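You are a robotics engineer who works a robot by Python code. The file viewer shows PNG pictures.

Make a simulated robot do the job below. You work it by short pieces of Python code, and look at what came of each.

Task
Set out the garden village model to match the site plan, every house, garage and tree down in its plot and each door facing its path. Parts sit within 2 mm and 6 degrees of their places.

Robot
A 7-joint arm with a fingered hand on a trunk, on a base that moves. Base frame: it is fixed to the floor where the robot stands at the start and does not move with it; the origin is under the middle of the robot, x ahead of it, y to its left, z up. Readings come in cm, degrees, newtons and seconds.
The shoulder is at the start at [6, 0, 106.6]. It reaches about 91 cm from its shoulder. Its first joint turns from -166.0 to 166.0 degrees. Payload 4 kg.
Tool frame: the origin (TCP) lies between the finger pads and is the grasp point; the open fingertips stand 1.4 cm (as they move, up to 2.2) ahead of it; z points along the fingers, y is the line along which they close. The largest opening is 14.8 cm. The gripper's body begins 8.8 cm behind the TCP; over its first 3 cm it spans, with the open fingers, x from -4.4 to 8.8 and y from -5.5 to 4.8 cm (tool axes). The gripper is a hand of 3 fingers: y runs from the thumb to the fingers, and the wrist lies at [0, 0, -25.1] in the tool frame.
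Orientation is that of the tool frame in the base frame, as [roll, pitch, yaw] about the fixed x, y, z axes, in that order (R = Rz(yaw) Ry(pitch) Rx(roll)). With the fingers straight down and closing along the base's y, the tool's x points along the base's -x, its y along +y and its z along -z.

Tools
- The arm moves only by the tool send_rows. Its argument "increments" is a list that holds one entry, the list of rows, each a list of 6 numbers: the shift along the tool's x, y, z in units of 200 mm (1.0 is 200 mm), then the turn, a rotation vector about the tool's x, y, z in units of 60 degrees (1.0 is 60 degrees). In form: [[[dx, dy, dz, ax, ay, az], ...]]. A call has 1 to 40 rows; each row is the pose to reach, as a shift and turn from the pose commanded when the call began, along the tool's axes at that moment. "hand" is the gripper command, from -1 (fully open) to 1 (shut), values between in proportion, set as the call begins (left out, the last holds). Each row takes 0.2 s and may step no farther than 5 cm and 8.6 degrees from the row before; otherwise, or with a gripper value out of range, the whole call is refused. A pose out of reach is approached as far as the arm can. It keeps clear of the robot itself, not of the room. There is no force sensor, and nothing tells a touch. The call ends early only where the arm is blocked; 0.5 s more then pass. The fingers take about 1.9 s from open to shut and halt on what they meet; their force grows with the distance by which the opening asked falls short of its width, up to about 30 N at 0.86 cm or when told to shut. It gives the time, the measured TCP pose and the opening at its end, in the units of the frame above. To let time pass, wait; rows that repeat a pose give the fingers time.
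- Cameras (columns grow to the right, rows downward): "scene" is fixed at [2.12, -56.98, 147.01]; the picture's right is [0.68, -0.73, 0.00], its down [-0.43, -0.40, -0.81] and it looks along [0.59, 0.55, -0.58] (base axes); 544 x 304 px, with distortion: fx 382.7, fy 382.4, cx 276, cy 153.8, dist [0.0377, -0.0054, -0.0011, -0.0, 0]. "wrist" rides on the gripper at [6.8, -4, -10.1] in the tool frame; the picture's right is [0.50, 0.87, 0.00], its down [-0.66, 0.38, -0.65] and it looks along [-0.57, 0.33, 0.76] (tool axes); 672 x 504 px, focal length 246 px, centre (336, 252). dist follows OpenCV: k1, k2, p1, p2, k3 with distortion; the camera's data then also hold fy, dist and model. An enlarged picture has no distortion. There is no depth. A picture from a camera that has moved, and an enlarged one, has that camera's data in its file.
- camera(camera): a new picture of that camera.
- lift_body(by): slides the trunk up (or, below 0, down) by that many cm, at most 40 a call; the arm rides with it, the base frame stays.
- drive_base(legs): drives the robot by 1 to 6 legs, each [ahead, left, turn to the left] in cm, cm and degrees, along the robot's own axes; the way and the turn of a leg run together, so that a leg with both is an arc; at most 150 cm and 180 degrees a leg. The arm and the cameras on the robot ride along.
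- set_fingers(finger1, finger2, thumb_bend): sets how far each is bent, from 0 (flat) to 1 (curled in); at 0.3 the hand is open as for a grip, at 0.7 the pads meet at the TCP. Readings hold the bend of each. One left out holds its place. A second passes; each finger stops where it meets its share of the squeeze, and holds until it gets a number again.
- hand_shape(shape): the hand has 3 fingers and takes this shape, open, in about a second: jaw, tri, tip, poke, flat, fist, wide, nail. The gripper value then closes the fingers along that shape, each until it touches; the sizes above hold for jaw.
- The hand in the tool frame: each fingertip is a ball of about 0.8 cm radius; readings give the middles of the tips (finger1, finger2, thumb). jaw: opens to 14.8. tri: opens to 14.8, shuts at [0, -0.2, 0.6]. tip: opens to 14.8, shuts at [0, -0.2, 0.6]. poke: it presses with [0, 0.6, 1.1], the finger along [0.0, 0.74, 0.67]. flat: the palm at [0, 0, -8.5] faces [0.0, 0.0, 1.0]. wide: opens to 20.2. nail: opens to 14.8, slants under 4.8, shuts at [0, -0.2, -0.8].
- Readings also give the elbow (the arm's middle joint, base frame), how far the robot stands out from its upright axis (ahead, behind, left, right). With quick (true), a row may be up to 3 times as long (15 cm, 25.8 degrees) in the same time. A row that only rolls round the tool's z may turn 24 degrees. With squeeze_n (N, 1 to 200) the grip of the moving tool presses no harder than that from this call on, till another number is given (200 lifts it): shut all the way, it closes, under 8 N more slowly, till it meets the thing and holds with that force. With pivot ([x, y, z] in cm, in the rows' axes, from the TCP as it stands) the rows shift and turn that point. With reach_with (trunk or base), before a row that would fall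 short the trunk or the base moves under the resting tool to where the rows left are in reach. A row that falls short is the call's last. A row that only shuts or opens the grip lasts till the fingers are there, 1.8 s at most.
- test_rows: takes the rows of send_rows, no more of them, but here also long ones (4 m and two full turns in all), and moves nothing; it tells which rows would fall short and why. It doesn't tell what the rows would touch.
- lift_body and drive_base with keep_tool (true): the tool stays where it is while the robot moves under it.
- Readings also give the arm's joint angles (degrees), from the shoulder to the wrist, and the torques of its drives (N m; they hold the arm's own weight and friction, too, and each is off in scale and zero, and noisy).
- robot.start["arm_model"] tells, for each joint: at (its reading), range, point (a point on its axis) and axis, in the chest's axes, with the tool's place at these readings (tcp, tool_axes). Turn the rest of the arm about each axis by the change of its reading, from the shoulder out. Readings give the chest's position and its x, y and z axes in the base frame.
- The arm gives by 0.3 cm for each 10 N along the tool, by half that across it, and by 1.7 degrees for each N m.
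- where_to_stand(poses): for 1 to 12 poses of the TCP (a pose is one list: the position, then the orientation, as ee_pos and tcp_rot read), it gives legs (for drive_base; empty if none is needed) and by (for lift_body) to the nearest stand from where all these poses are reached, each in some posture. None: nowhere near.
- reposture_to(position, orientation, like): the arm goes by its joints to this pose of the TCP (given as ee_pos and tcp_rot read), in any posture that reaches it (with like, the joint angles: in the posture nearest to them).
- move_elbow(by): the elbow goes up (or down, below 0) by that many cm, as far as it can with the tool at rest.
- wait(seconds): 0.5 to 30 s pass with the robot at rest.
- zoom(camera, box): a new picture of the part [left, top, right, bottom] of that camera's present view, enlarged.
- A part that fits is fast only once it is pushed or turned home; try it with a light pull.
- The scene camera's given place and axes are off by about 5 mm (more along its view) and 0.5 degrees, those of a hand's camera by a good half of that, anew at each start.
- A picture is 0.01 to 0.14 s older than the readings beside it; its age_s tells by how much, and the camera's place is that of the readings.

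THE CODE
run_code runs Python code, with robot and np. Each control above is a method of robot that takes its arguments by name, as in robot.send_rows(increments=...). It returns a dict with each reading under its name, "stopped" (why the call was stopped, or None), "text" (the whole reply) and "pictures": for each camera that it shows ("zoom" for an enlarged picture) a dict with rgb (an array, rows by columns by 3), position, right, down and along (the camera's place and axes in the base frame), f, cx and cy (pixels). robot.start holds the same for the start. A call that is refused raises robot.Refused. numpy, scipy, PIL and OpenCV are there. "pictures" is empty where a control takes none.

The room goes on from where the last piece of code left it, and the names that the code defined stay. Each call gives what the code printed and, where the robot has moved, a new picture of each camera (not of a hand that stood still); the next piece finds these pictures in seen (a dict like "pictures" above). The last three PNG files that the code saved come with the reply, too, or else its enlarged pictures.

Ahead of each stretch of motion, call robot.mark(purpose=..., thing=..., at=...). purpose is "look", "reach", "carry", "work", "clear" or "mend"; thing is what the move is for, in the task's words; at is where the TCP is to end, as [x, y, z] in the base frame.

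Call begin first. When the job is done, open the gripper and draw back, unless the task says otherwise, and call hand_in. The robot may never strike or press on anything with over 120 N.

Request:
begin()

```text
The code runs in /workdir/runs/start0.
clock: 0.0
ee_pos: [22.11, -24.92, 113.74]
tcp_rot: [179.9, 0.0, 180.0]
finger_gap: 14.8
shape: jaw
bend: [0.3, 0.3, 0.3]
fingertips: [[7.07, 4.15, 0.65], [-7.13, 4.08, 0.6], [0.01, -8.23, 0.6]]
joint angles: [14.7, -14.0, -34.7, 110.1, -8.0, 81.5, -137.4]
joint torques: [0.49, -2.84, 1.29, -6.81, -0.01, -0.01, -0.09]
elbow: [0.2, -0.72, 139.99]
trunk travel left (down, up): [-50.1, 8.9]
robot x, y, heading: [0.15, 0.18, 0.1]
stands out: [30.4, 28.5, 31.2, 34.0]
chest position: [0.13, -0.01, 106.58]
chest axes: [[1.0, 0.0, 0.0], [0.0, 1.0, 0.0], [0.0, 0.0, 1.0]]
at 0 s; pictures: scene, wrist
```

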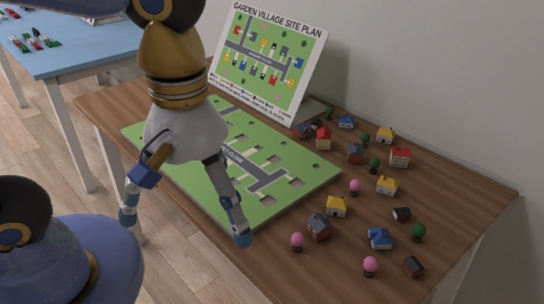

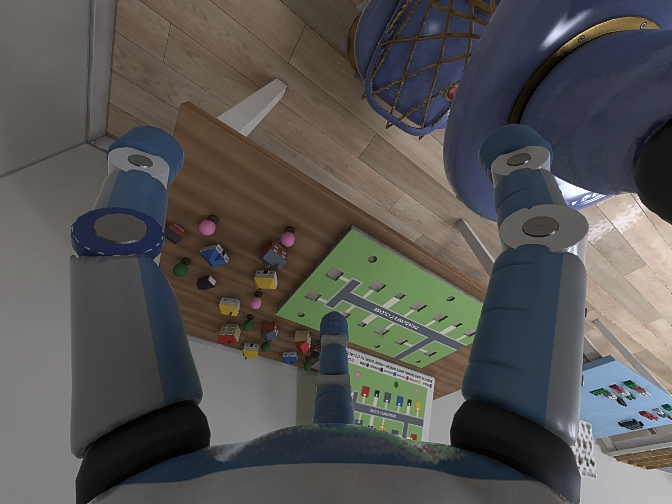

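```python
print(robot.start.keys())
for k,v in robot.start.items():
    if k not in('pictures',): print(k, v)
for c,p in robot.start['pictures'].items():
    print(c,{k:(v if k!='rgb' else v.shape) for k,v in p.items()})
r=robot.zoom(camera='scene',box=[200,0,340,130])
print(r['text']); print({k:(v if k!='rgb' else v.shape) for k,v in r['pictures']['zoom'].items()})
r=robot.zoom(camera='scene',box=[280,95,440,190])
r=robot.zoom(camera='scene',box=[280,175,440,290])
```

```text
dict_keys(['stopped', 'text', 'clock', 'ee_pos', 'tcp_rot', 'finger_gap', 'shape', 'bend', 'fingertips', 'joint angles', 'joint torques', 'elbow', 'trunk travel left (down, up)', 'robot x, y, heading', 'stands out', 'chest position', 'chest axes', 'pictures', 'arm_model'])
stopped None
text clock: 0.0
ee_pos: [22.11, -24.92, 113.74]
tcp_rot: [179.9, 0.0, 180.0]
finger_gap: 14.8
shape: jaw
bend: [0.3, 0.3, 0.3]
fingertips: [[7.07, 4.15, 0.65], [-7.13, 4.08, 0.6], [0.01, -8.23, 0.6]]
joint angles: [14.7, -14.0, -34.7, 110.1, -8.0, 81.5, -137.4]
joint torques: [0.49, -2.84, 1.29, -6.81, -0.01, -0.01, -0.09]
elbow: [0.2, -0.72, 139.99]
trunk travel left (down, up): [-50.1, 8.9]
robot x, y, heading: [0.15, 0.18, 0.1]
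stands out: [30.4, 28.5, 31.2, 34.0]
chest position: [0.13, -0.01, 106.58]
chest axes: [[1.0, 0.0, 0.0], [0.0, 1.0, 0.0], [0.0, 0.0, 1.0]]
clock 0.0
ee_pos [22.11, -24.92, 113.74]
tcp_rot [179.9, 0.0, 180.0]
finger_gap 14.8
shape jaw
bend [0.3, 0.3, 0.3]
fingertips [[7.07, 4.15, 0.65], [-7.13, 4.08, 0.6], [0.01, -8.23, 0.6]]
joint angles [14.7, -14.0, -34.7, 110.1, -8.0, 81.5, -137.4]
joint torques [0.49, -2.84, 1.29, -6.81, -0.01, -0.01, -0.09]
elbow [0.2, -0.72, 139.99]
trunk travel left (down, up) [-50.1, 8.9]
robot x, y, heading [0.15, 0.18, 0.1]
stands out [30.4, 28.5, 31.2, 34.0]
chest position [0.13, -0.01, 106.58]
chest axes [[1.0, 0.0, 0.0], [0.0, 1.0, 0.0], [0.0, 0.0, 1.0]]
arm_model {'at': [14.67, -13.96, -34.69, 110.15, -7.98, 81.48, -137.38], 'range': [[-164.0, 164.0], [-84.0, 118.0], [-147.0, 147.0], [2.0, 147.0], [-164.0, 164.0], [-115.0, 115.0], [-172.0, 172.0]], 'point': [[6.0, 0.0, -16.17], [6.0, 0.0, 0.02], [3.65, 0.61, 9.82], [0.44, -0.69, 33.41], [7.36, -8.96, 35.45], [22.09, -24.97, 32.2], [22.09, -24.97, 25.2]], 'axis': [[0.0, 0.0, -1.0], [0.2533, 0.9674, 0.0], [-0.2333, 0.0611, 0.9705], [0.7426, 0.6555, 0.1373], [0.6697, -0.7277, -0.1481], [0.7358, 0.6772, 0.0001], [0.0, 0.0001, -1.0]], 'slides': [False, False, False, False, False, False, False], 'tcp': [22.09, -24.97, 7.13], 'tool_axes': [[-1.0, 0.0001, 0.0], [0.0001, 1.0, 0.0001], [0.0, 0.0001, -1.0]]}
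scene {'position': array([  2.12, -56.98, 147.01]), 'right': array([ 0.6817, -0.7316,  0.    ]), 'down': array([-0.4272, -0.398 , -0.8118]), 'along': array([ 0.594 ,  0.5534, -0.5839]), 'f': 382.7, 'cx': 276.0, 'cy': 153.8, 'fy': 382.4, 'dist': array([ 0.0377, -0.0054, -0.0011, -0.    ,  0.    ]), 'model': 'radial', 'age_s': 0.114, 'rgb': (304, 544, 3)}
wrist {'position': array([ 15.2 , -28.97, 123.88]), 'right': array([-4.992e-01,  8.666e-01,  8.000e-04]), 'down': array([0.6549, 0.3767, 0.6551]), 'along': array([ 0.5674,  0.3275, -0.7555]), 'f': 246.3, 'cx': 336.0, 'cy': 252.0, 'age_s': 0.04, 'rgb': (504, 672, 3)}
2.38 times; it has an f, cx and cy of its own
{'position': array([  2.12, -56.98, 147.01]), 'right': array([ 0.6817, -0.7316,  0.    ]), 'down': array([-0.4272, -0.398 , -0.8118]), 'along': array([ 0.594 ,  0.5534, -0.5839]), 'f': 911.4, 'cx': 286.1, 'cy': 363.7, 'age_s': 0.114, 'rgb': (307, 544, 3)}
at 0 s; pictures: 002_zoom.png, 003_zoom.png, 004_zoom.png
```

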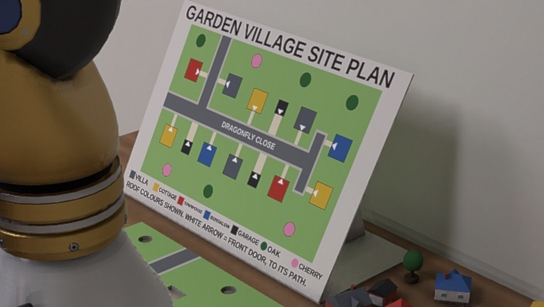

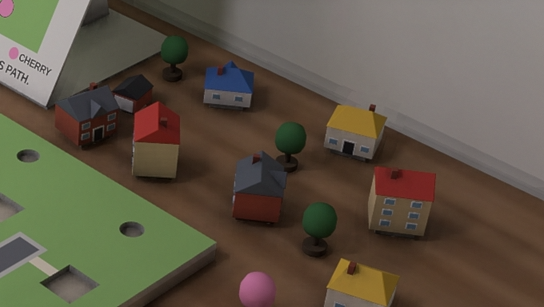

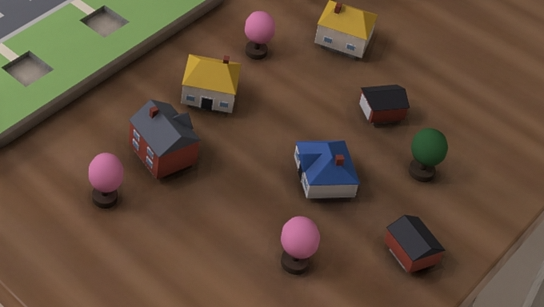

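```python
import cv2, os, pickle
from PIL import Image
from scipy.spatial.transform import Rotation as Rot
def mosaic(camera, box, Z=6):
    # returns undistorted high-res picture of box, with camera data
    base = robot.camera(camera=camera)['pictures'][camera]
    H,W=base['rgb'].shape[:2]
    f=base['f']*Z
    x0,y0,x1,y1=box
    cx=(base['cx']-x0)*Z; cy=(base['cy']-y0)*Z
    ow,oh=int((x1-x0)*Z),int((y1-y0)*Z)
    out=np.zeros((oh,ow,3),np.float32); wt=np.zeros((oh,ow),np.float32)
    tw,th=W/Z,H/Z
    nx=int(np.ceil((x1-x0-tw)/(tw*0.9)))+1; ny=int(np.ceil((y1-y0-th)/(th*0.9)))+1
    for ty in np.linspace(y0,max(y0,y1-th),max(ny,1)):
        for tx in np.linspace(x0,max(x0,x1-tw),max(nx,1)):
            p=robot.zoom(camera=camera,box=[float(tx),float(ty),float(tx+tw),float(ty+th)])['pictures']['zoom']
            Rz=np.array([p['right'],p['down'],p['along']]); Rb=np.array([base['right'],base['down'],base['along']])
            Kz=np.array([[p['f'],0,p['cx']],[0,p['f'],p['cy']],[0,0,1]]); Kb=np.array([[f,0,cx],[0,f,cy],[0,0,1]])
            Hm=Kb@np.linalg.inv(Kz)
            im=p['rgb'].astype(np.float32)
            h,w=im.shape[:2]
            m=np.minimum.outer(np.minimum(np.arange(h),np.arange(h)[::-1]),np.minimum(np.arange(w),np.arange(w)[::-1])).astype(np.float32)+0.01
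            wi=cv2.warpPerspective(m,Hm,(ow,oh))
            out+=cv2.warpPerspective(im,Hm,(ow,oh),flags=cv2.INTER_CUBIC,borderMode=cv2.BORDER_REPLICATE)*wi[...,None]; wt+=wi
    out=np.clip(out/np.maximum(wt,1e-6)[...,None],0,255).astype(np.uint8)
    return dict(rgb=out,position=np.array(base['position']),right=base['right'],down=base['down'],along=base['along'],f=f,cx=cx,cy=cy)
def save(name,im):
    Image.fromarray(im).save(name)
import time
t=time.time()
p=robot.zoom(camera='scene',box=[200,0,200+544/6,304/6]); print(p['text'],{k:(v if k!='rgb' else v.shape) for k,v in p['pictures']['zoom'].items()}, time.time()-t)
p=robot.zoom(camera='wrist',box=[200,200,200+672/6,200+504/6]); print(p['text'],{k:(v if k!='rgb' else v.shape) for k,v in p['pictures']['zoom'].items()}, time.time()-t)
S0=mosaic('scene',[110,0,450,300])
print(time.time()-t)
save('S0.png',S0['rgb'])
print(os.getcwd(), len(os.listdir('.')))
```

```text
6.02 times; it has an f, cx and cy of its own {'position': array([  2.12, -56.98, 147.01]), 'right': array([ 0.6817, -0.7316,  0.    ]), 'down': array([-0.4272, -0.398 , -0.8118]), 'along': array([ 0.594 ,  0.5534, -0.5839]), 'f': 2305.5, 'cx': 455.6, 'cy': 922.9, 'age_s': 0.114, 'rgb': (307, 544, 3)} 0.6682746410369873
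6.00 times; it has an f, cx and cy of its own {'position': array([ 15.2 , -28.97, 123.88]), 'right': array([-4.992e-01,  8.666e-01,  8.000e-04]), 'down': array([0.6549, 0.3767, 0.6551]), 'along': array([ 0.5674,  0.3275, -0.7555]), 'f': 1478.0, 'cx': 816.0, 'cy': 312.0, 'age_s': 0.04, 'rgb': (504, 672, 3)} 1.321997880935669
39.51870584487915
/workdir/runs/start0 8
at 0 s; pictures: none, as the robot has not moved
```

View /workdir/runs/start0/S0.png

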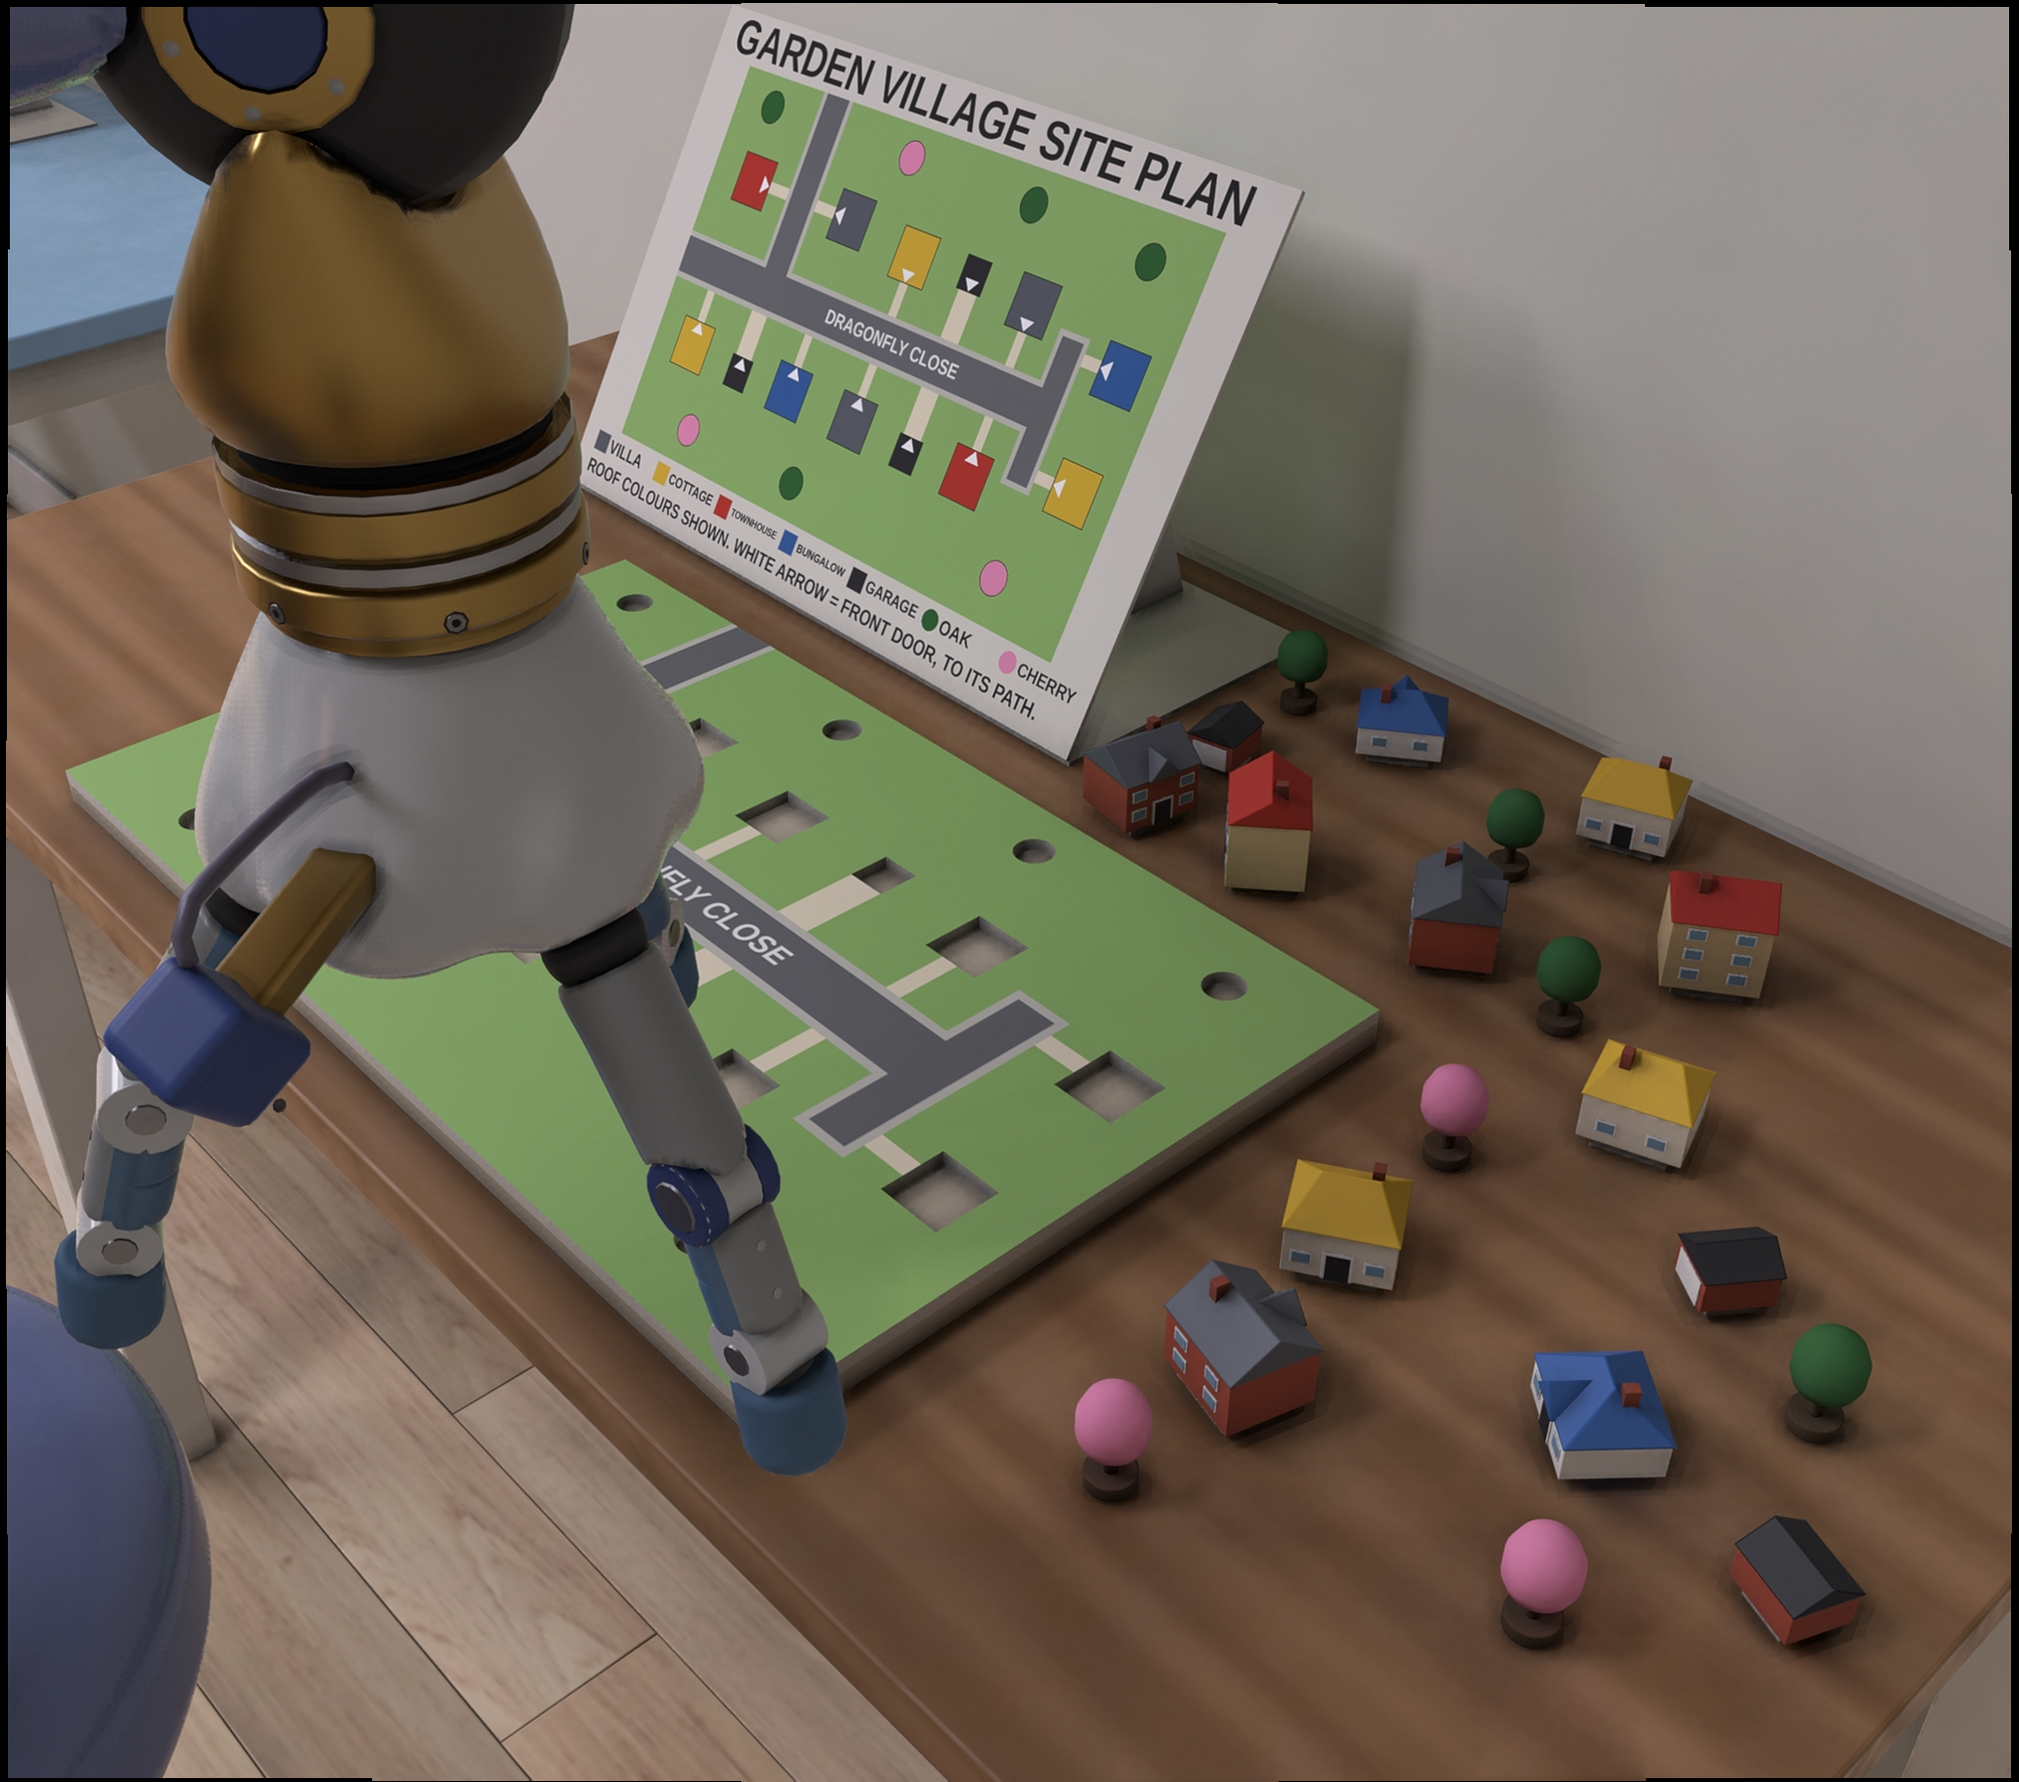

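```python
W0=mosaic('wrist',[150,190,490,450])
save('W0.png',W0['rgb'])
print(robot.start['pictures']['wrist']['position'],W0['position'])
```

```text
[ 15.2  -28.97 123.88] [ 15.2  -28.97 123.88]
at 0 s; pictures: none, as the robot has not moved
```

View /workdir/runs/start0/W0.png

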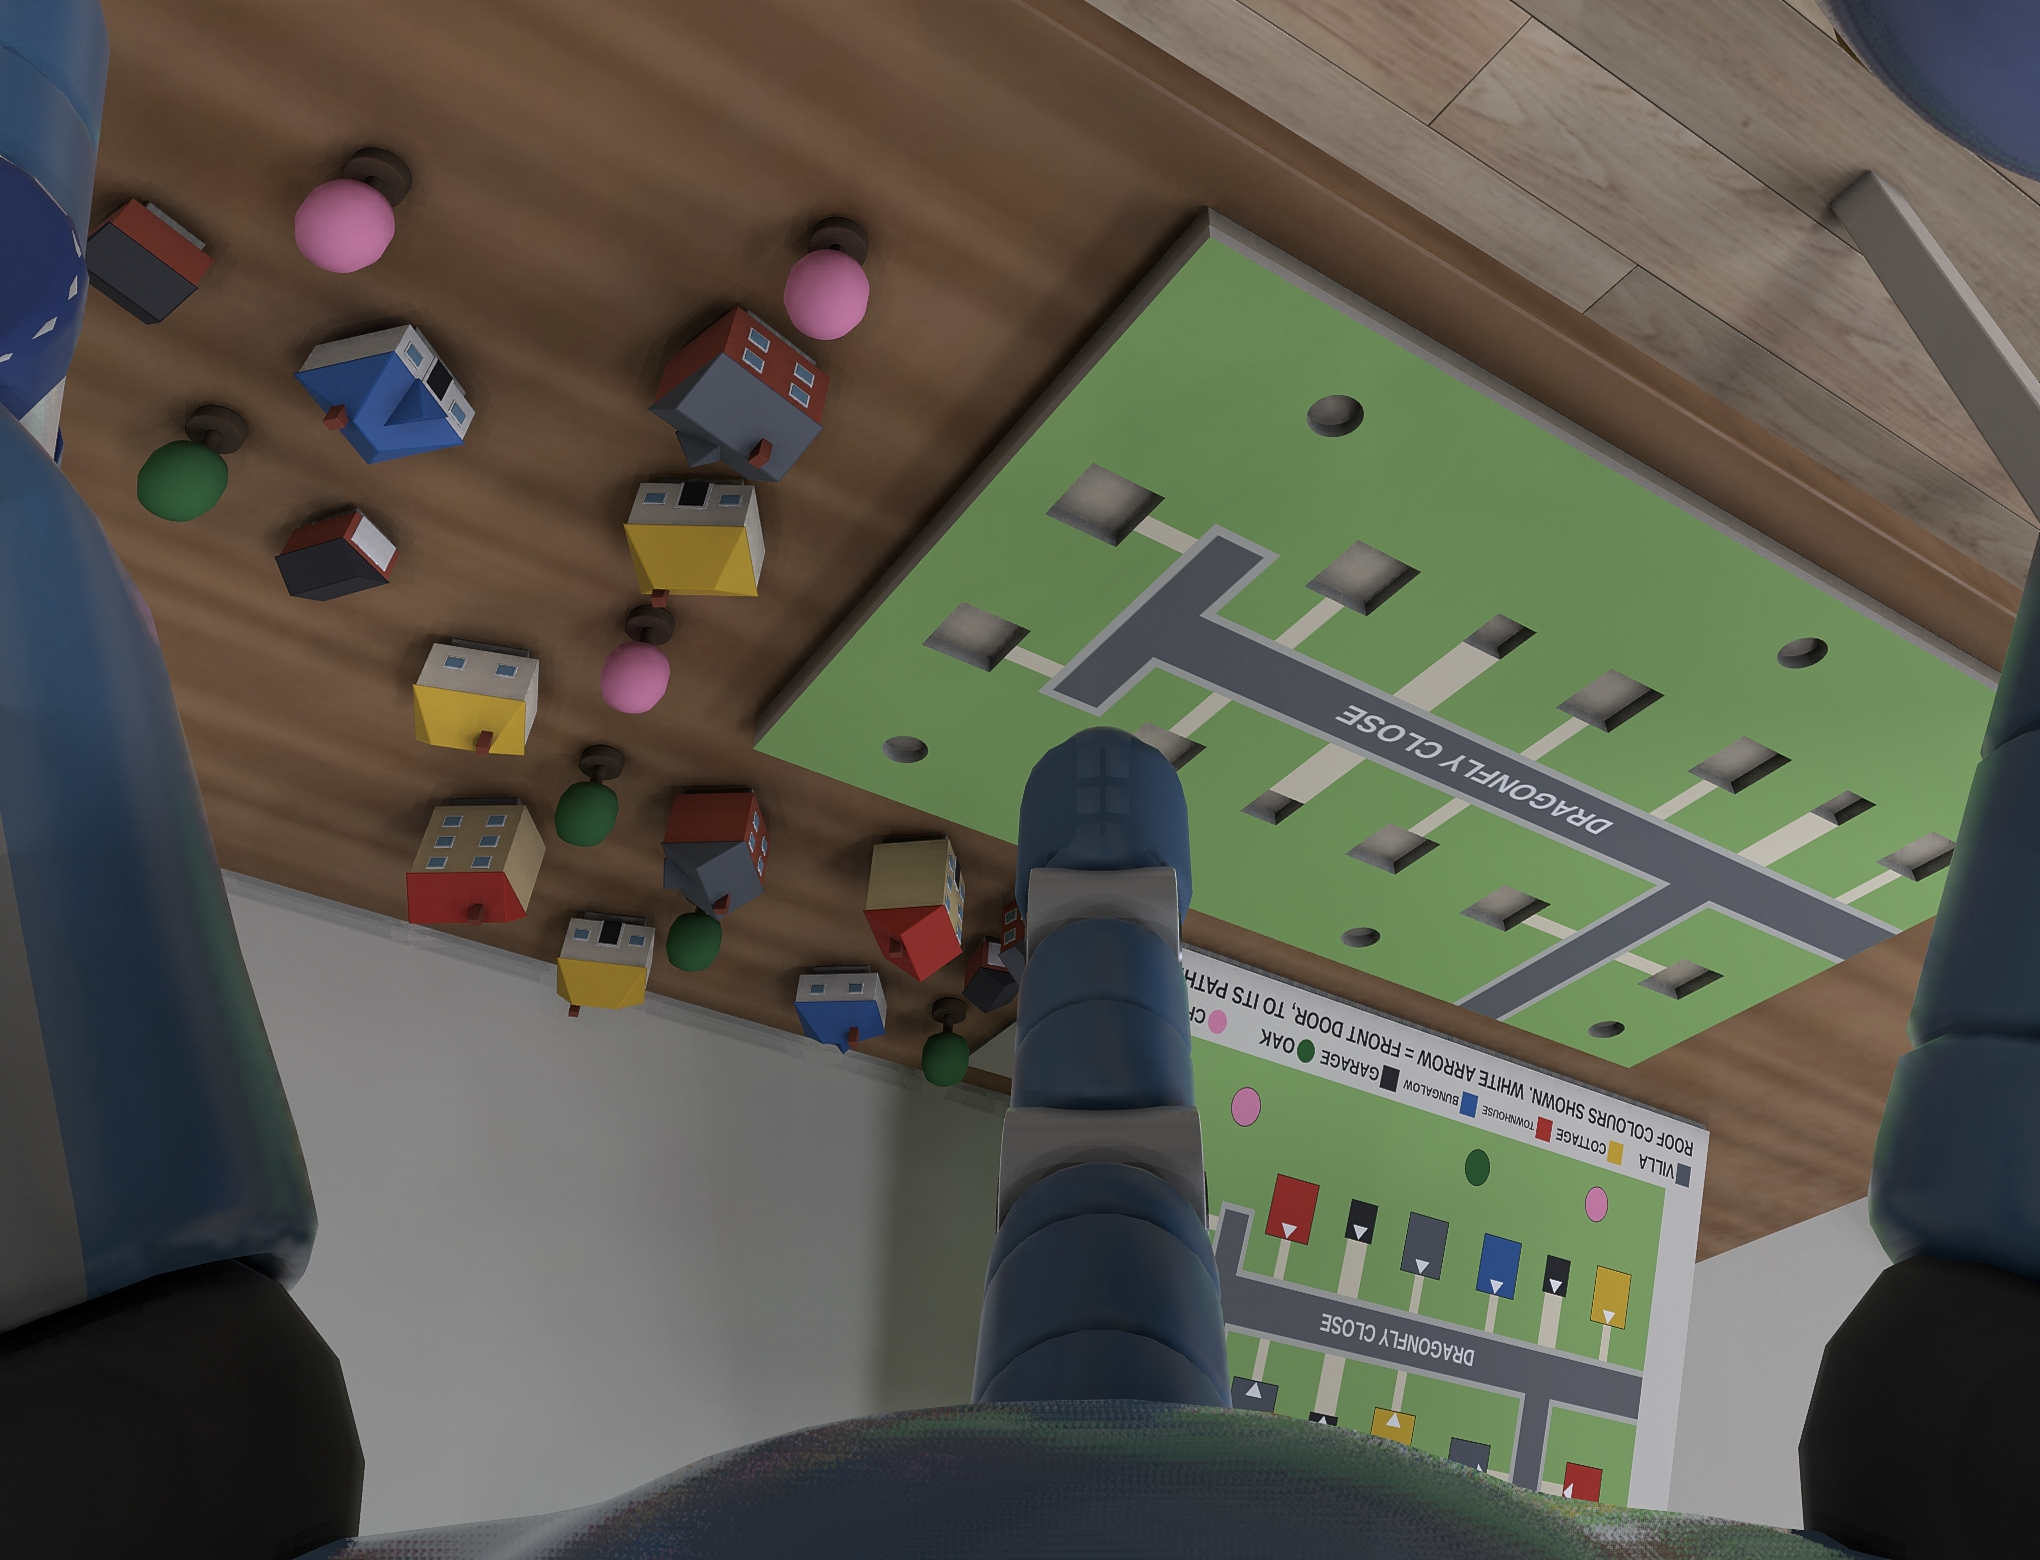

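```python
def ray(p,uv):
    d=np.array(p['right'])*(uv[0]-p['cx'])/p['f']+np.array(p['down'])*(uv[1]-p['cy'])/p['f']+np.array(p['along'])
    return np.array(p['position'],float), d/np.linalg.norm(d)
def tri(obs):
    A=np.zeros((3,3));b=np.zeros(3);rs=[]
    for p,uv in obs:
        o,d=ray(p,uv);M=np.eye(3)-np.outer(d,d);A+=M;b+=M@o;rs.append((o,M))
    X=np.linalg.solve(A,b)
    return X,[float(np.linalg.norm(M@(X-o))) for o,M in rs]
def onz(p,uv,z):
    o,d=ray(p,uv); return o+d*(z-o[2])/d[2]
def proj(p,X):
    X=np.asarray(X,float)-np.array(p['position'])
    z=X@np.array(p['along'])
    return np.stack([X@np.array(p['right'])/z*p['f']+p['cx'],X@np.array(p['down'])/z*p['f']+p['cy']],-1)
np.set_printoptions(precision=2,suppress=True,linewidth=160)
pts={'cFR':((1393,1021),(754,747)),'cFL':((632,566),(1629,1067)),'h1':((1236,995),(905,749)),'h3':((850,737),(1360,936)),'h4':((641,608),(1606,1029)),
'p1':((890,1201),(1164,498)),'p2':((953,1163),(1116,545)),'p3':((1008,1205),(1046,513)),'p4':((946,1244),(1098,463)),
'ch1':((1125,1436),(826,294)),'ch2':((1560,1582),(344,225)),'ch3':((1469,1111),(635,677)),'oak1':((1849,1379),(182,480)),'oak2':((1585,979),(587,814)),'oak3':((1531,826),(694,940)),'oak4':((1316,661),(945,1058)),
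'cFRb':((1392,1049),(757,720)),'plancherry':((1004,584),(1246,1106)),'planch2':((696,434),(1596,1204))}
for k,(a,b) in pts.items():
    X,e=tri([(S0,a),(W0,b)]); print(k,X,np.round(e,2))
```

```text
cFR [ 73.73 -14.62  83.36] [0.19 0.19]
cFL [78.47 43.85 83.67] [0.21 0.21]
h1 [69.92 -8.65 83.77] [0.13 0.13]
h3 [72.64 19.12 84.47] [0.12 0.12]
h4 [75.06 38.86 83.91] [0.25 0.25]
p1 [49.54 -7.02 84.  ] [0.21 0.21]
p2 [53.05 -7.14 83.76] [0.17 0.17]
p3 [ 52.91 -10.37  83.61] [0.21 0.21]
p4 [50.08 -9.62 82.94] [0.21 0.21]
ch1 [ 46.4  -22.18  84.36] [0.28 0.28]
ch2 [ 51.7  -36.87  84.13] [0.33 0.33]
ch3 [ 69.41 -21.33  84.72] [0.24 0.24]
oak1 [ 66.68 -39.77  84.33] [0.32 0.32]
oak2 [ 80.69 -20.03  84.72] [0.23 0.23]
oak3 [ 89.4  -11.68  84.89] [0.12 0.12]
oak4 [95.05  5.6  85.1 ] [0.02 0.02]
cFRb [ 73.7  -14.77  81.9 ] [0.22 0.22]
plancherry [85.34 19.9  88.39] [0.07 0.07]
planch2 [88.3  48.84 87.48] [0.24 0.24]
at 0 s; pictures: none, as the robot has not moved
```

```python
W0f=mosaic('wrist',[0,0,672,504],Z=3); save('W0f.png',W0f['rgb'])
S0f=mosaic('scene',[0,0,544,304],Z=3); save('S0f.png',S0f['rgb'])
```

```text
at 0 s; pictures: S0f.png
```

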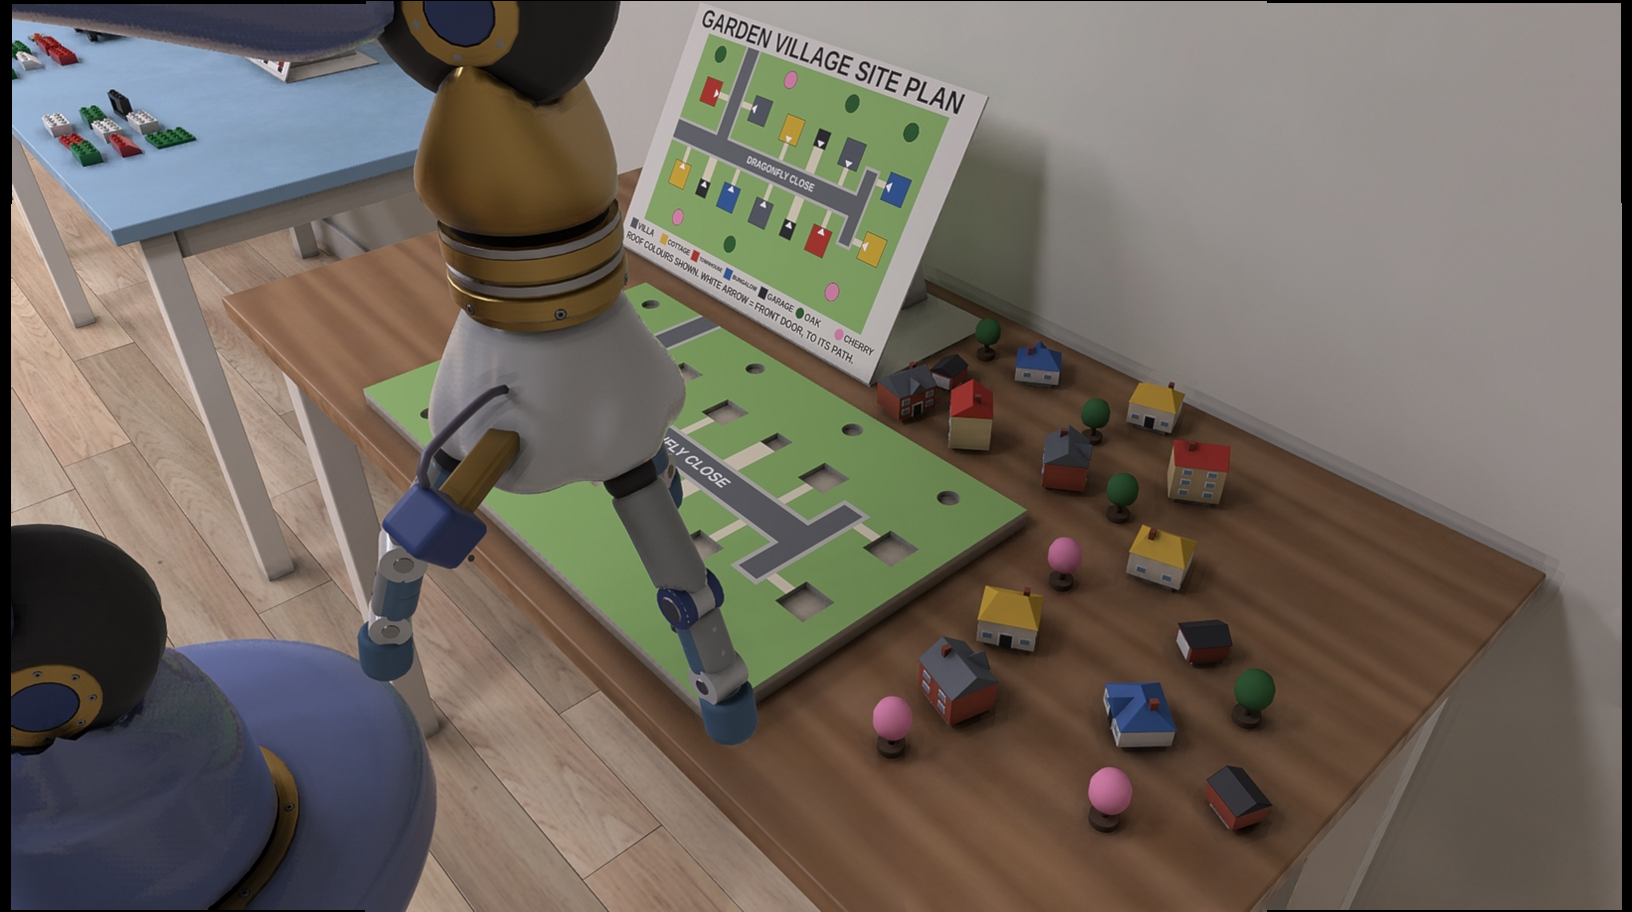

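View /workdir/runs/start0/W0f.png

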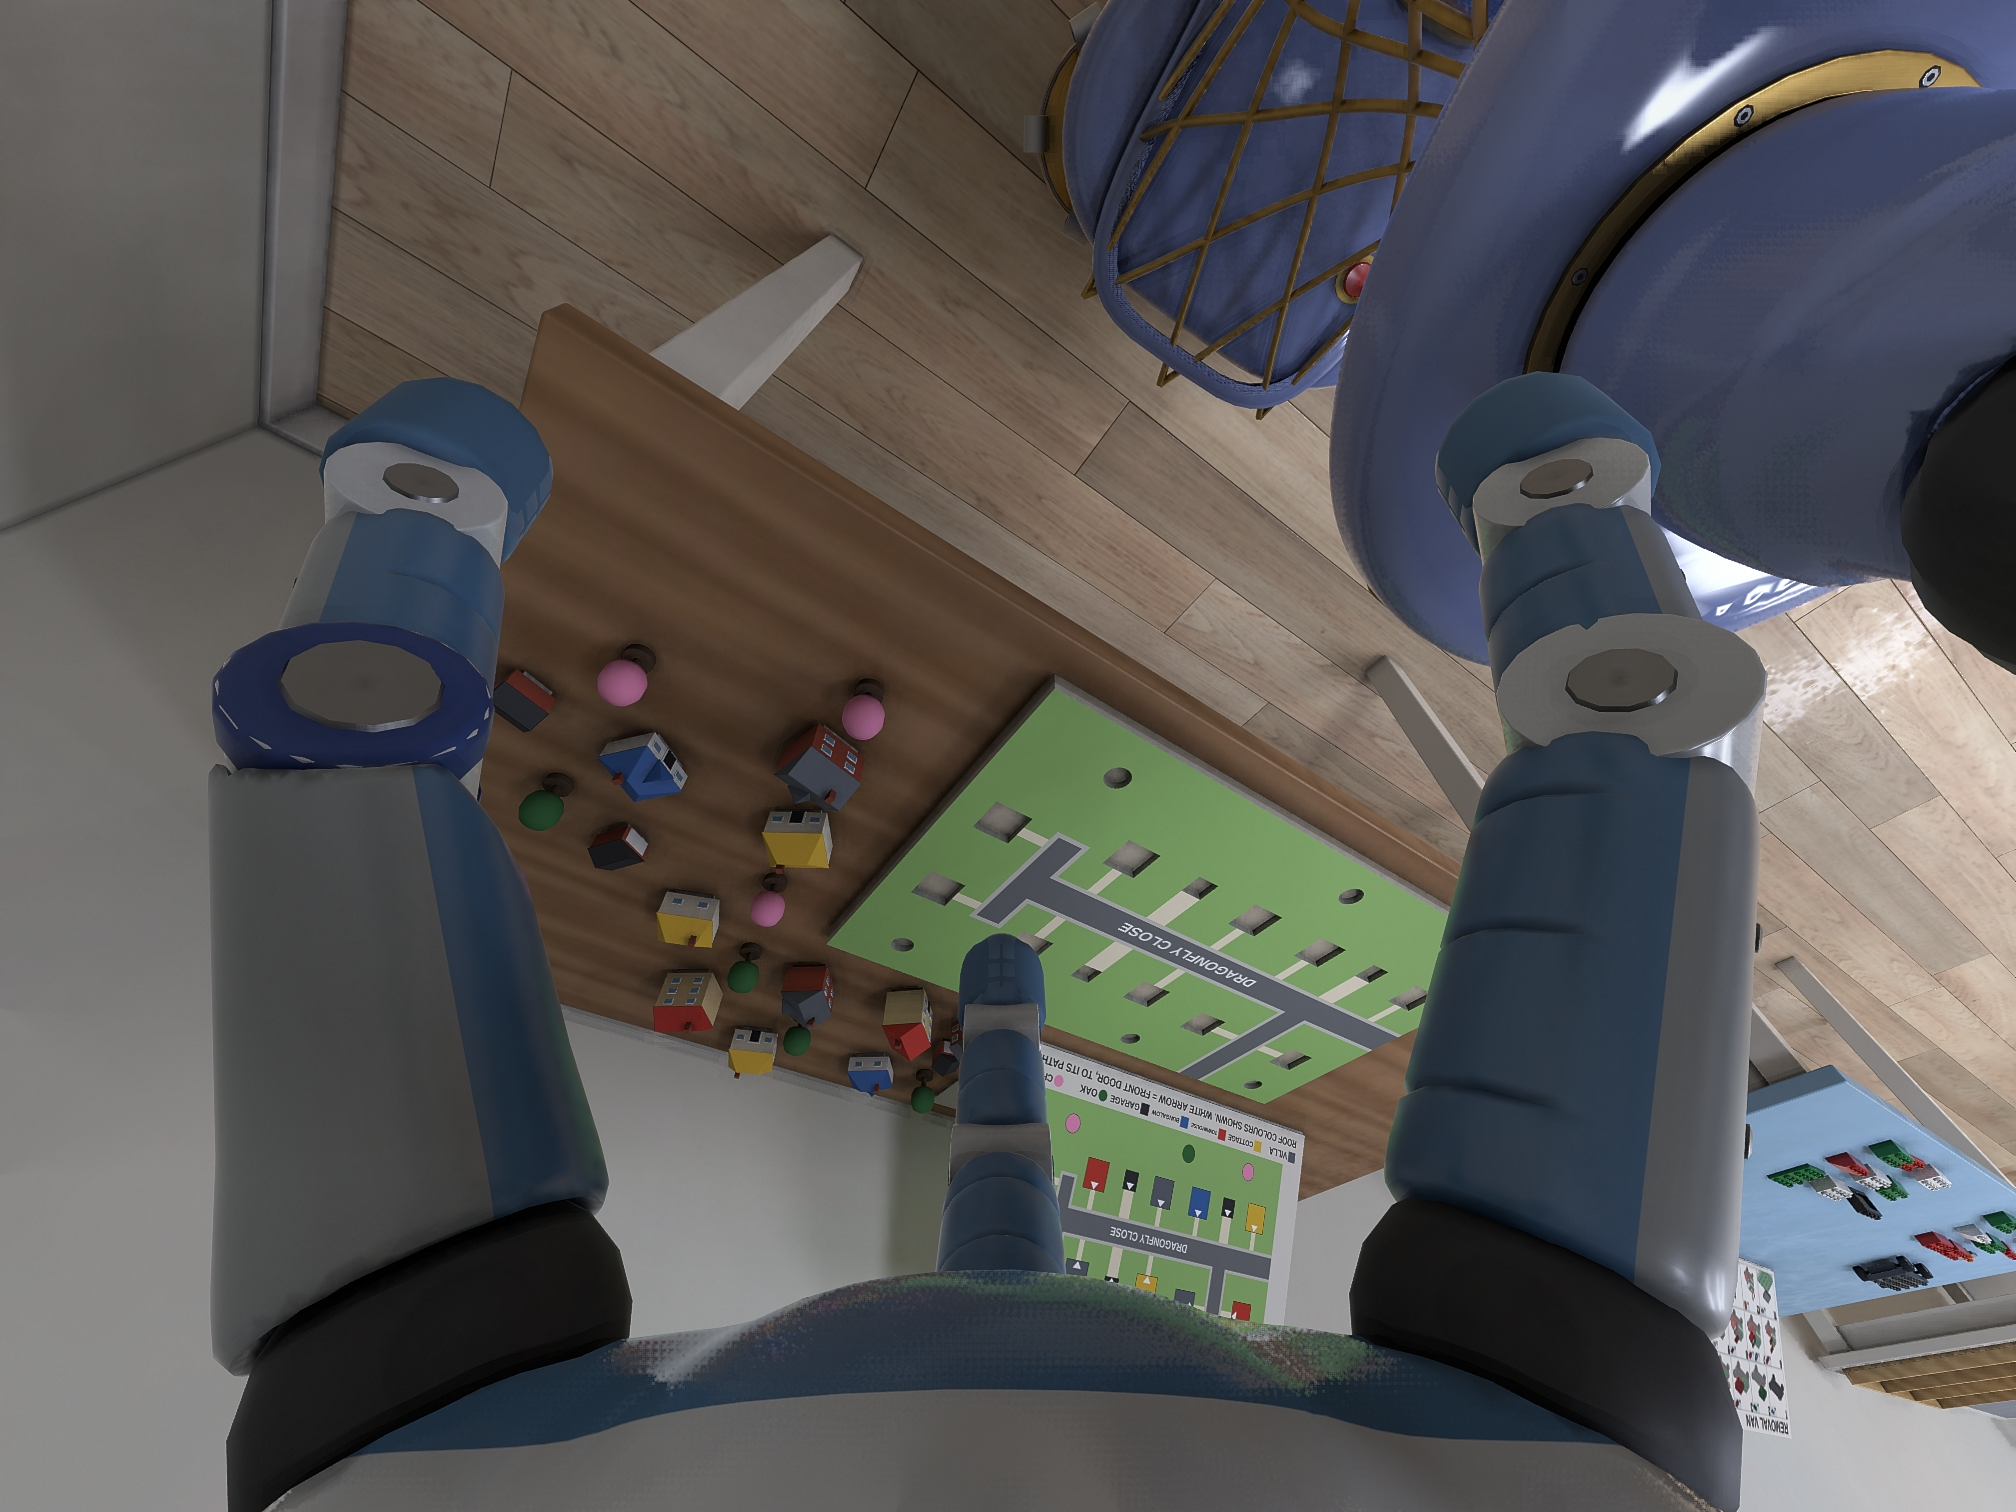

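View /workdir/runs/start0/S0f.png

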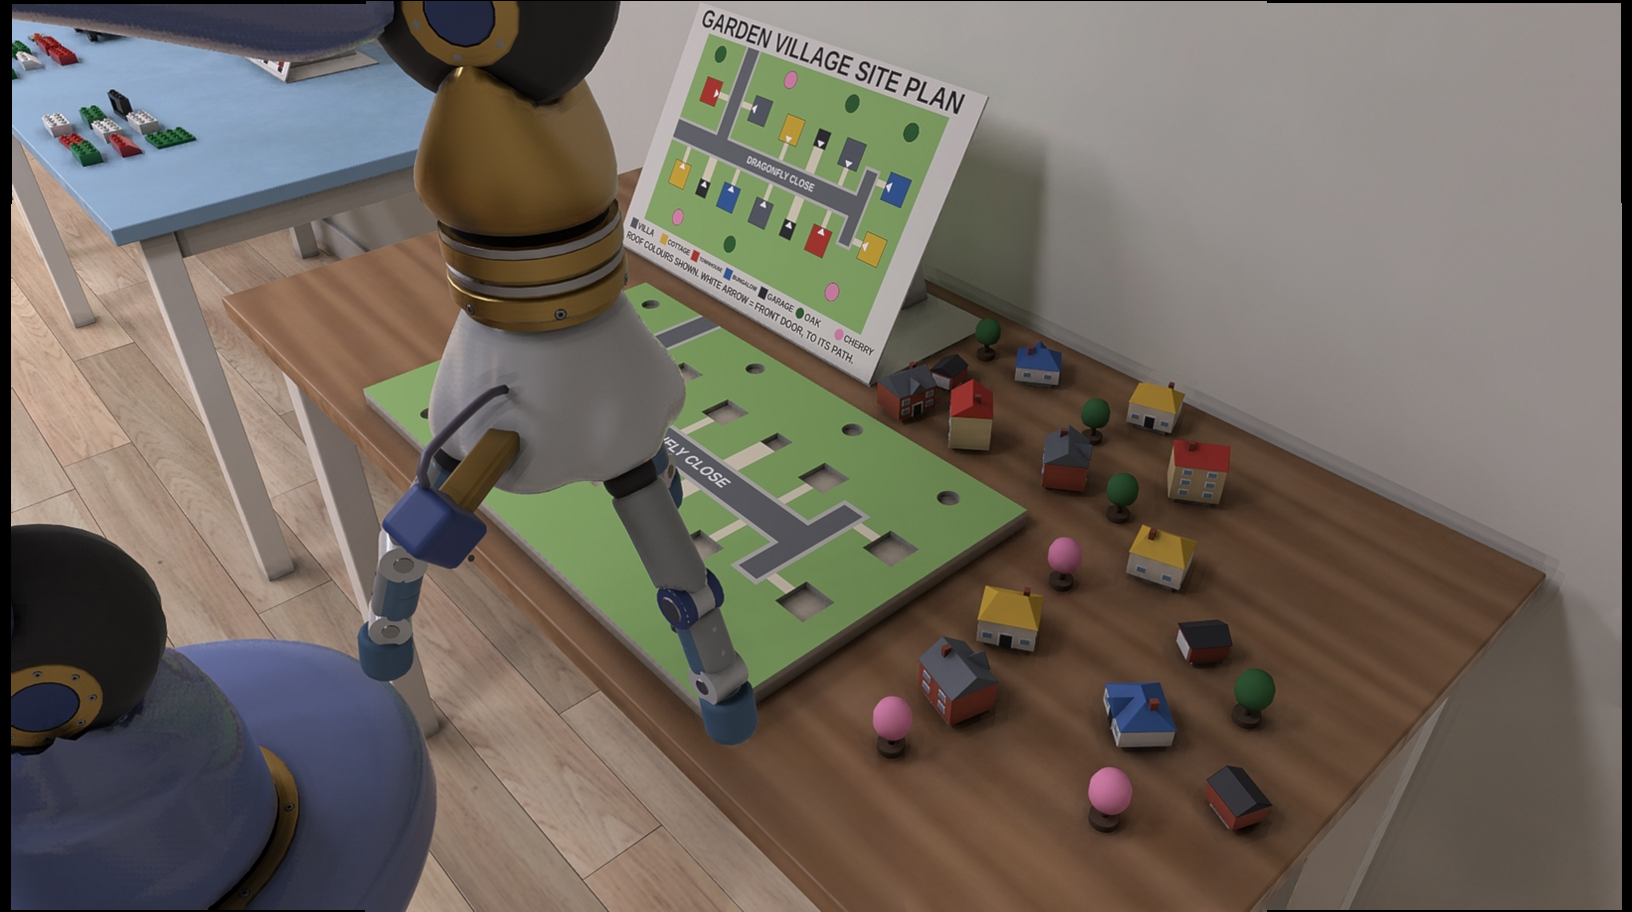

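```python
zt=81.5
for n,uv in dict(FL=(224,298),BR=(1545,575),front=(820,910),right=(1255,910)).items(): print('S',n,onz(S0f,uv,zt))
for n,uv in dict(FR=(545,313),front=(1450,895),back=(570,1015),back2=(1300,1200)).items(): print('W',n,onz(W0f,uv,zt))
print('legs',onz(W0f,(833,236),0),onz(W0f,(862,260),0),onz(W0f,(1385,657),0),onz(S0f,(428,737),0),onz(S0f,(273,580),0))
print('wall',onz(W0f,(318,400),0),onz(W0f,(345,10),0))
# trunk silhouette: for each silhouette ray, closest distance to the upright axis and its height
def axisdist(p,uv,c=(0.13,0)):
    o,d=ray(p,uv); t=-((o[:2]-c)@d[:2])/(d[:2]@d[:2]); X=o+t*d; return np.linalg.norm(X[:2]-c),X
for uv in [(1332,440),(1345,545),(1400,620),(1480,660),(1365,280),(1420,150),(1490,20),(1730,630),(1820,590)]: print('Wtrunk',uv,[onz(W0f,uv,z)[:2] for z in (70,80,90)])
for uv in [(436,790),(420,720),(390,680),(330,647),(250,640),(425,890)]: print('Strunk',uv,[onz(S0f,uv,z)[:2] for z in (70,80,90)])
for uv in [(1260,405),(1160,365),(1095,260),(1040,130)]: print('Wbase',uv,[onz(W0f,uv,z)[:2] for z in (10,30,45)])
for p in ([95,5.6,84,180,0,180],[90,-12,84,180,0,180],[75,39,86,180,0,180],[40,-8,86,180,0,180]):
    r=robot.where_to_stand(poses=[p]); print(p,r['text'])
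```

```text
S FL [43.54 82.18 81.5 ]
S BR [ 98.52 -51.35  81.5 ]
S front [ 32.82 -27.68  81.5 ]
S right [ 51.6  -47.83  81.5 ]
W FR [ 33.19 -45.25  81.5 ]
W front [41.49 32.53 81.5 ]
W back [103.19 -33.33  81.5 ]
W back2 [104.72  76.1   81.5 ]
legs [ 38.08 -43.51   0.  ] [ 38.66 -38.98   0.  ] [48.26 76.73  0.  ] [50.06 77.57  0.  ] [ 50.63 133.66   0.  ]
wall [  98.19 -105.62    0.  ] [  46.15 -101.54    0.  ]
Wtrunk (1332, 440) [array([18.76, -0.53]), array([18.1 , -5.81]), array([ 17.44, -11.09])]
Wtrunk (1345, 545) [array([23.93,  6.21]), array([22.31, -0.32]), array([20.69, -6.85])]
Wtrunk (1400, 620) [array([26.4, 15.2]), array([24.32,  7.01]), array([22.24, -1.19])]
Wtrunk (1480, 660) [array([25.68, 24.4 ]), array([23.74, 14.49]), array([21.79,  4.59])]
Wtrunk (1365, 280) [array([10.82, -5.92]), array([ 11.63, -10.2 ]), array([ 12.45, -14.48])]
Wtrunk (1420, 150) [array([ 4.86, -8.05]), array([  6.78, -11.93]), array([  8.7 , -15.82])]
Wtrunk (1490, 20) [array([-0.52, -9.16]), array([  2.4 , -12.83]), array([  5.32, -16.51])]
Wtrunk (1730, 630) [array([13.21, 40.06]), array([13.58, 27.25]), array([13.95, 14.44])]
Wtrunk (1820, 590) [array([ 7.53, 42.44]), array([ 8.96, 29.19]), array([10.38, 15.93])]
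Strunk (436, 790) [array([24.67,  8.05]), array([21.74, -0.39]), array([18.81, -8.84])]
Strunk (420, 720) [array([27.78, 15.71]), array([24.45,  6.27]), array([21.12, -3.17])]
Strunk (390, 680) [array([28.46, 21.93]), array([25.04, 11.69]), array([21.62,  1.44])]
Strunk (330, 647) [array([26.81, 29.86]), array([23.6 , 18.58]), array([20.4 ,  7.31])]
Strunk (250, 640) [array([22.11, 36.25]), array([19.51, 24.15]), array([16.92, 12.04])]
Strunk (425, 890) [array([19.07,  0.47]), array([16.87, -6.99]), array([ 14.67, -14.45])]
Wbase (1260, 405) [array([24.39, 18.46]), array([22.78, 10.13]), array([21.56,  3.88])]
Wbase (1160, 365) [array([27.41,  2.7 ]), array([25.27, -2.86]), array([23.66, -7.04])]
Wbase (1095, 260) [array([ 21.78, -12.14]), array([ 20.62, -15.09]), array([ 19.75, -17.31])]
Wbase (1040, 130) [array([ 14.41, -24.98]), array([ 14.55, -25.68]), array([ 14.66, -26.21])]
[95, 5.6, 84, 180, 0, 180] legs: [[37.5, 7.5, 0.0]]
by: -20.0
[90, -12, 84, 180, 0, 180] legs: [[37.5, 0.0, 0.0]]
by: -20.0
[75, 39, 86, 180, 0, 180] legs: [[30.0, 15.0, 0.0]]
by: -20.0
[40, -8, 86, 180, 0, 180] legs: []
by: 0.0
at 0 s; pictures: scene, wrist
```

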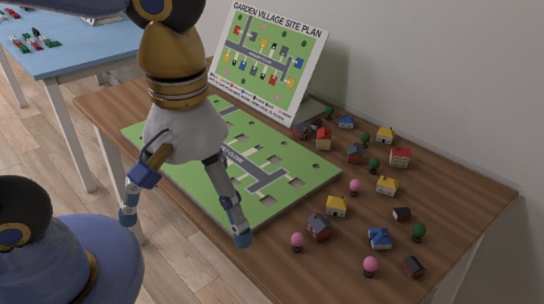

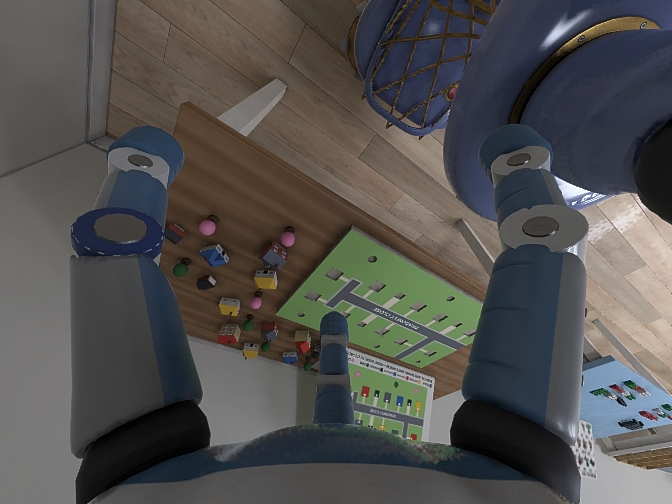

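```python
import matplotlib; matplotlib.use('Agg'); import matplotlib.pyplot as plt
```

```text
Traceback (most recent call last):
  File "code7", line 2, in <module>
    import matplotlib; matplotlib.use('Agg'); import matplotlib.pyplot as plt
    ^^^^^^^^^^^^^^^^^
ModuleNotFoundError: No module named 'matplotlib'
at 0 s; pictures: none, as the robot has not moved
```

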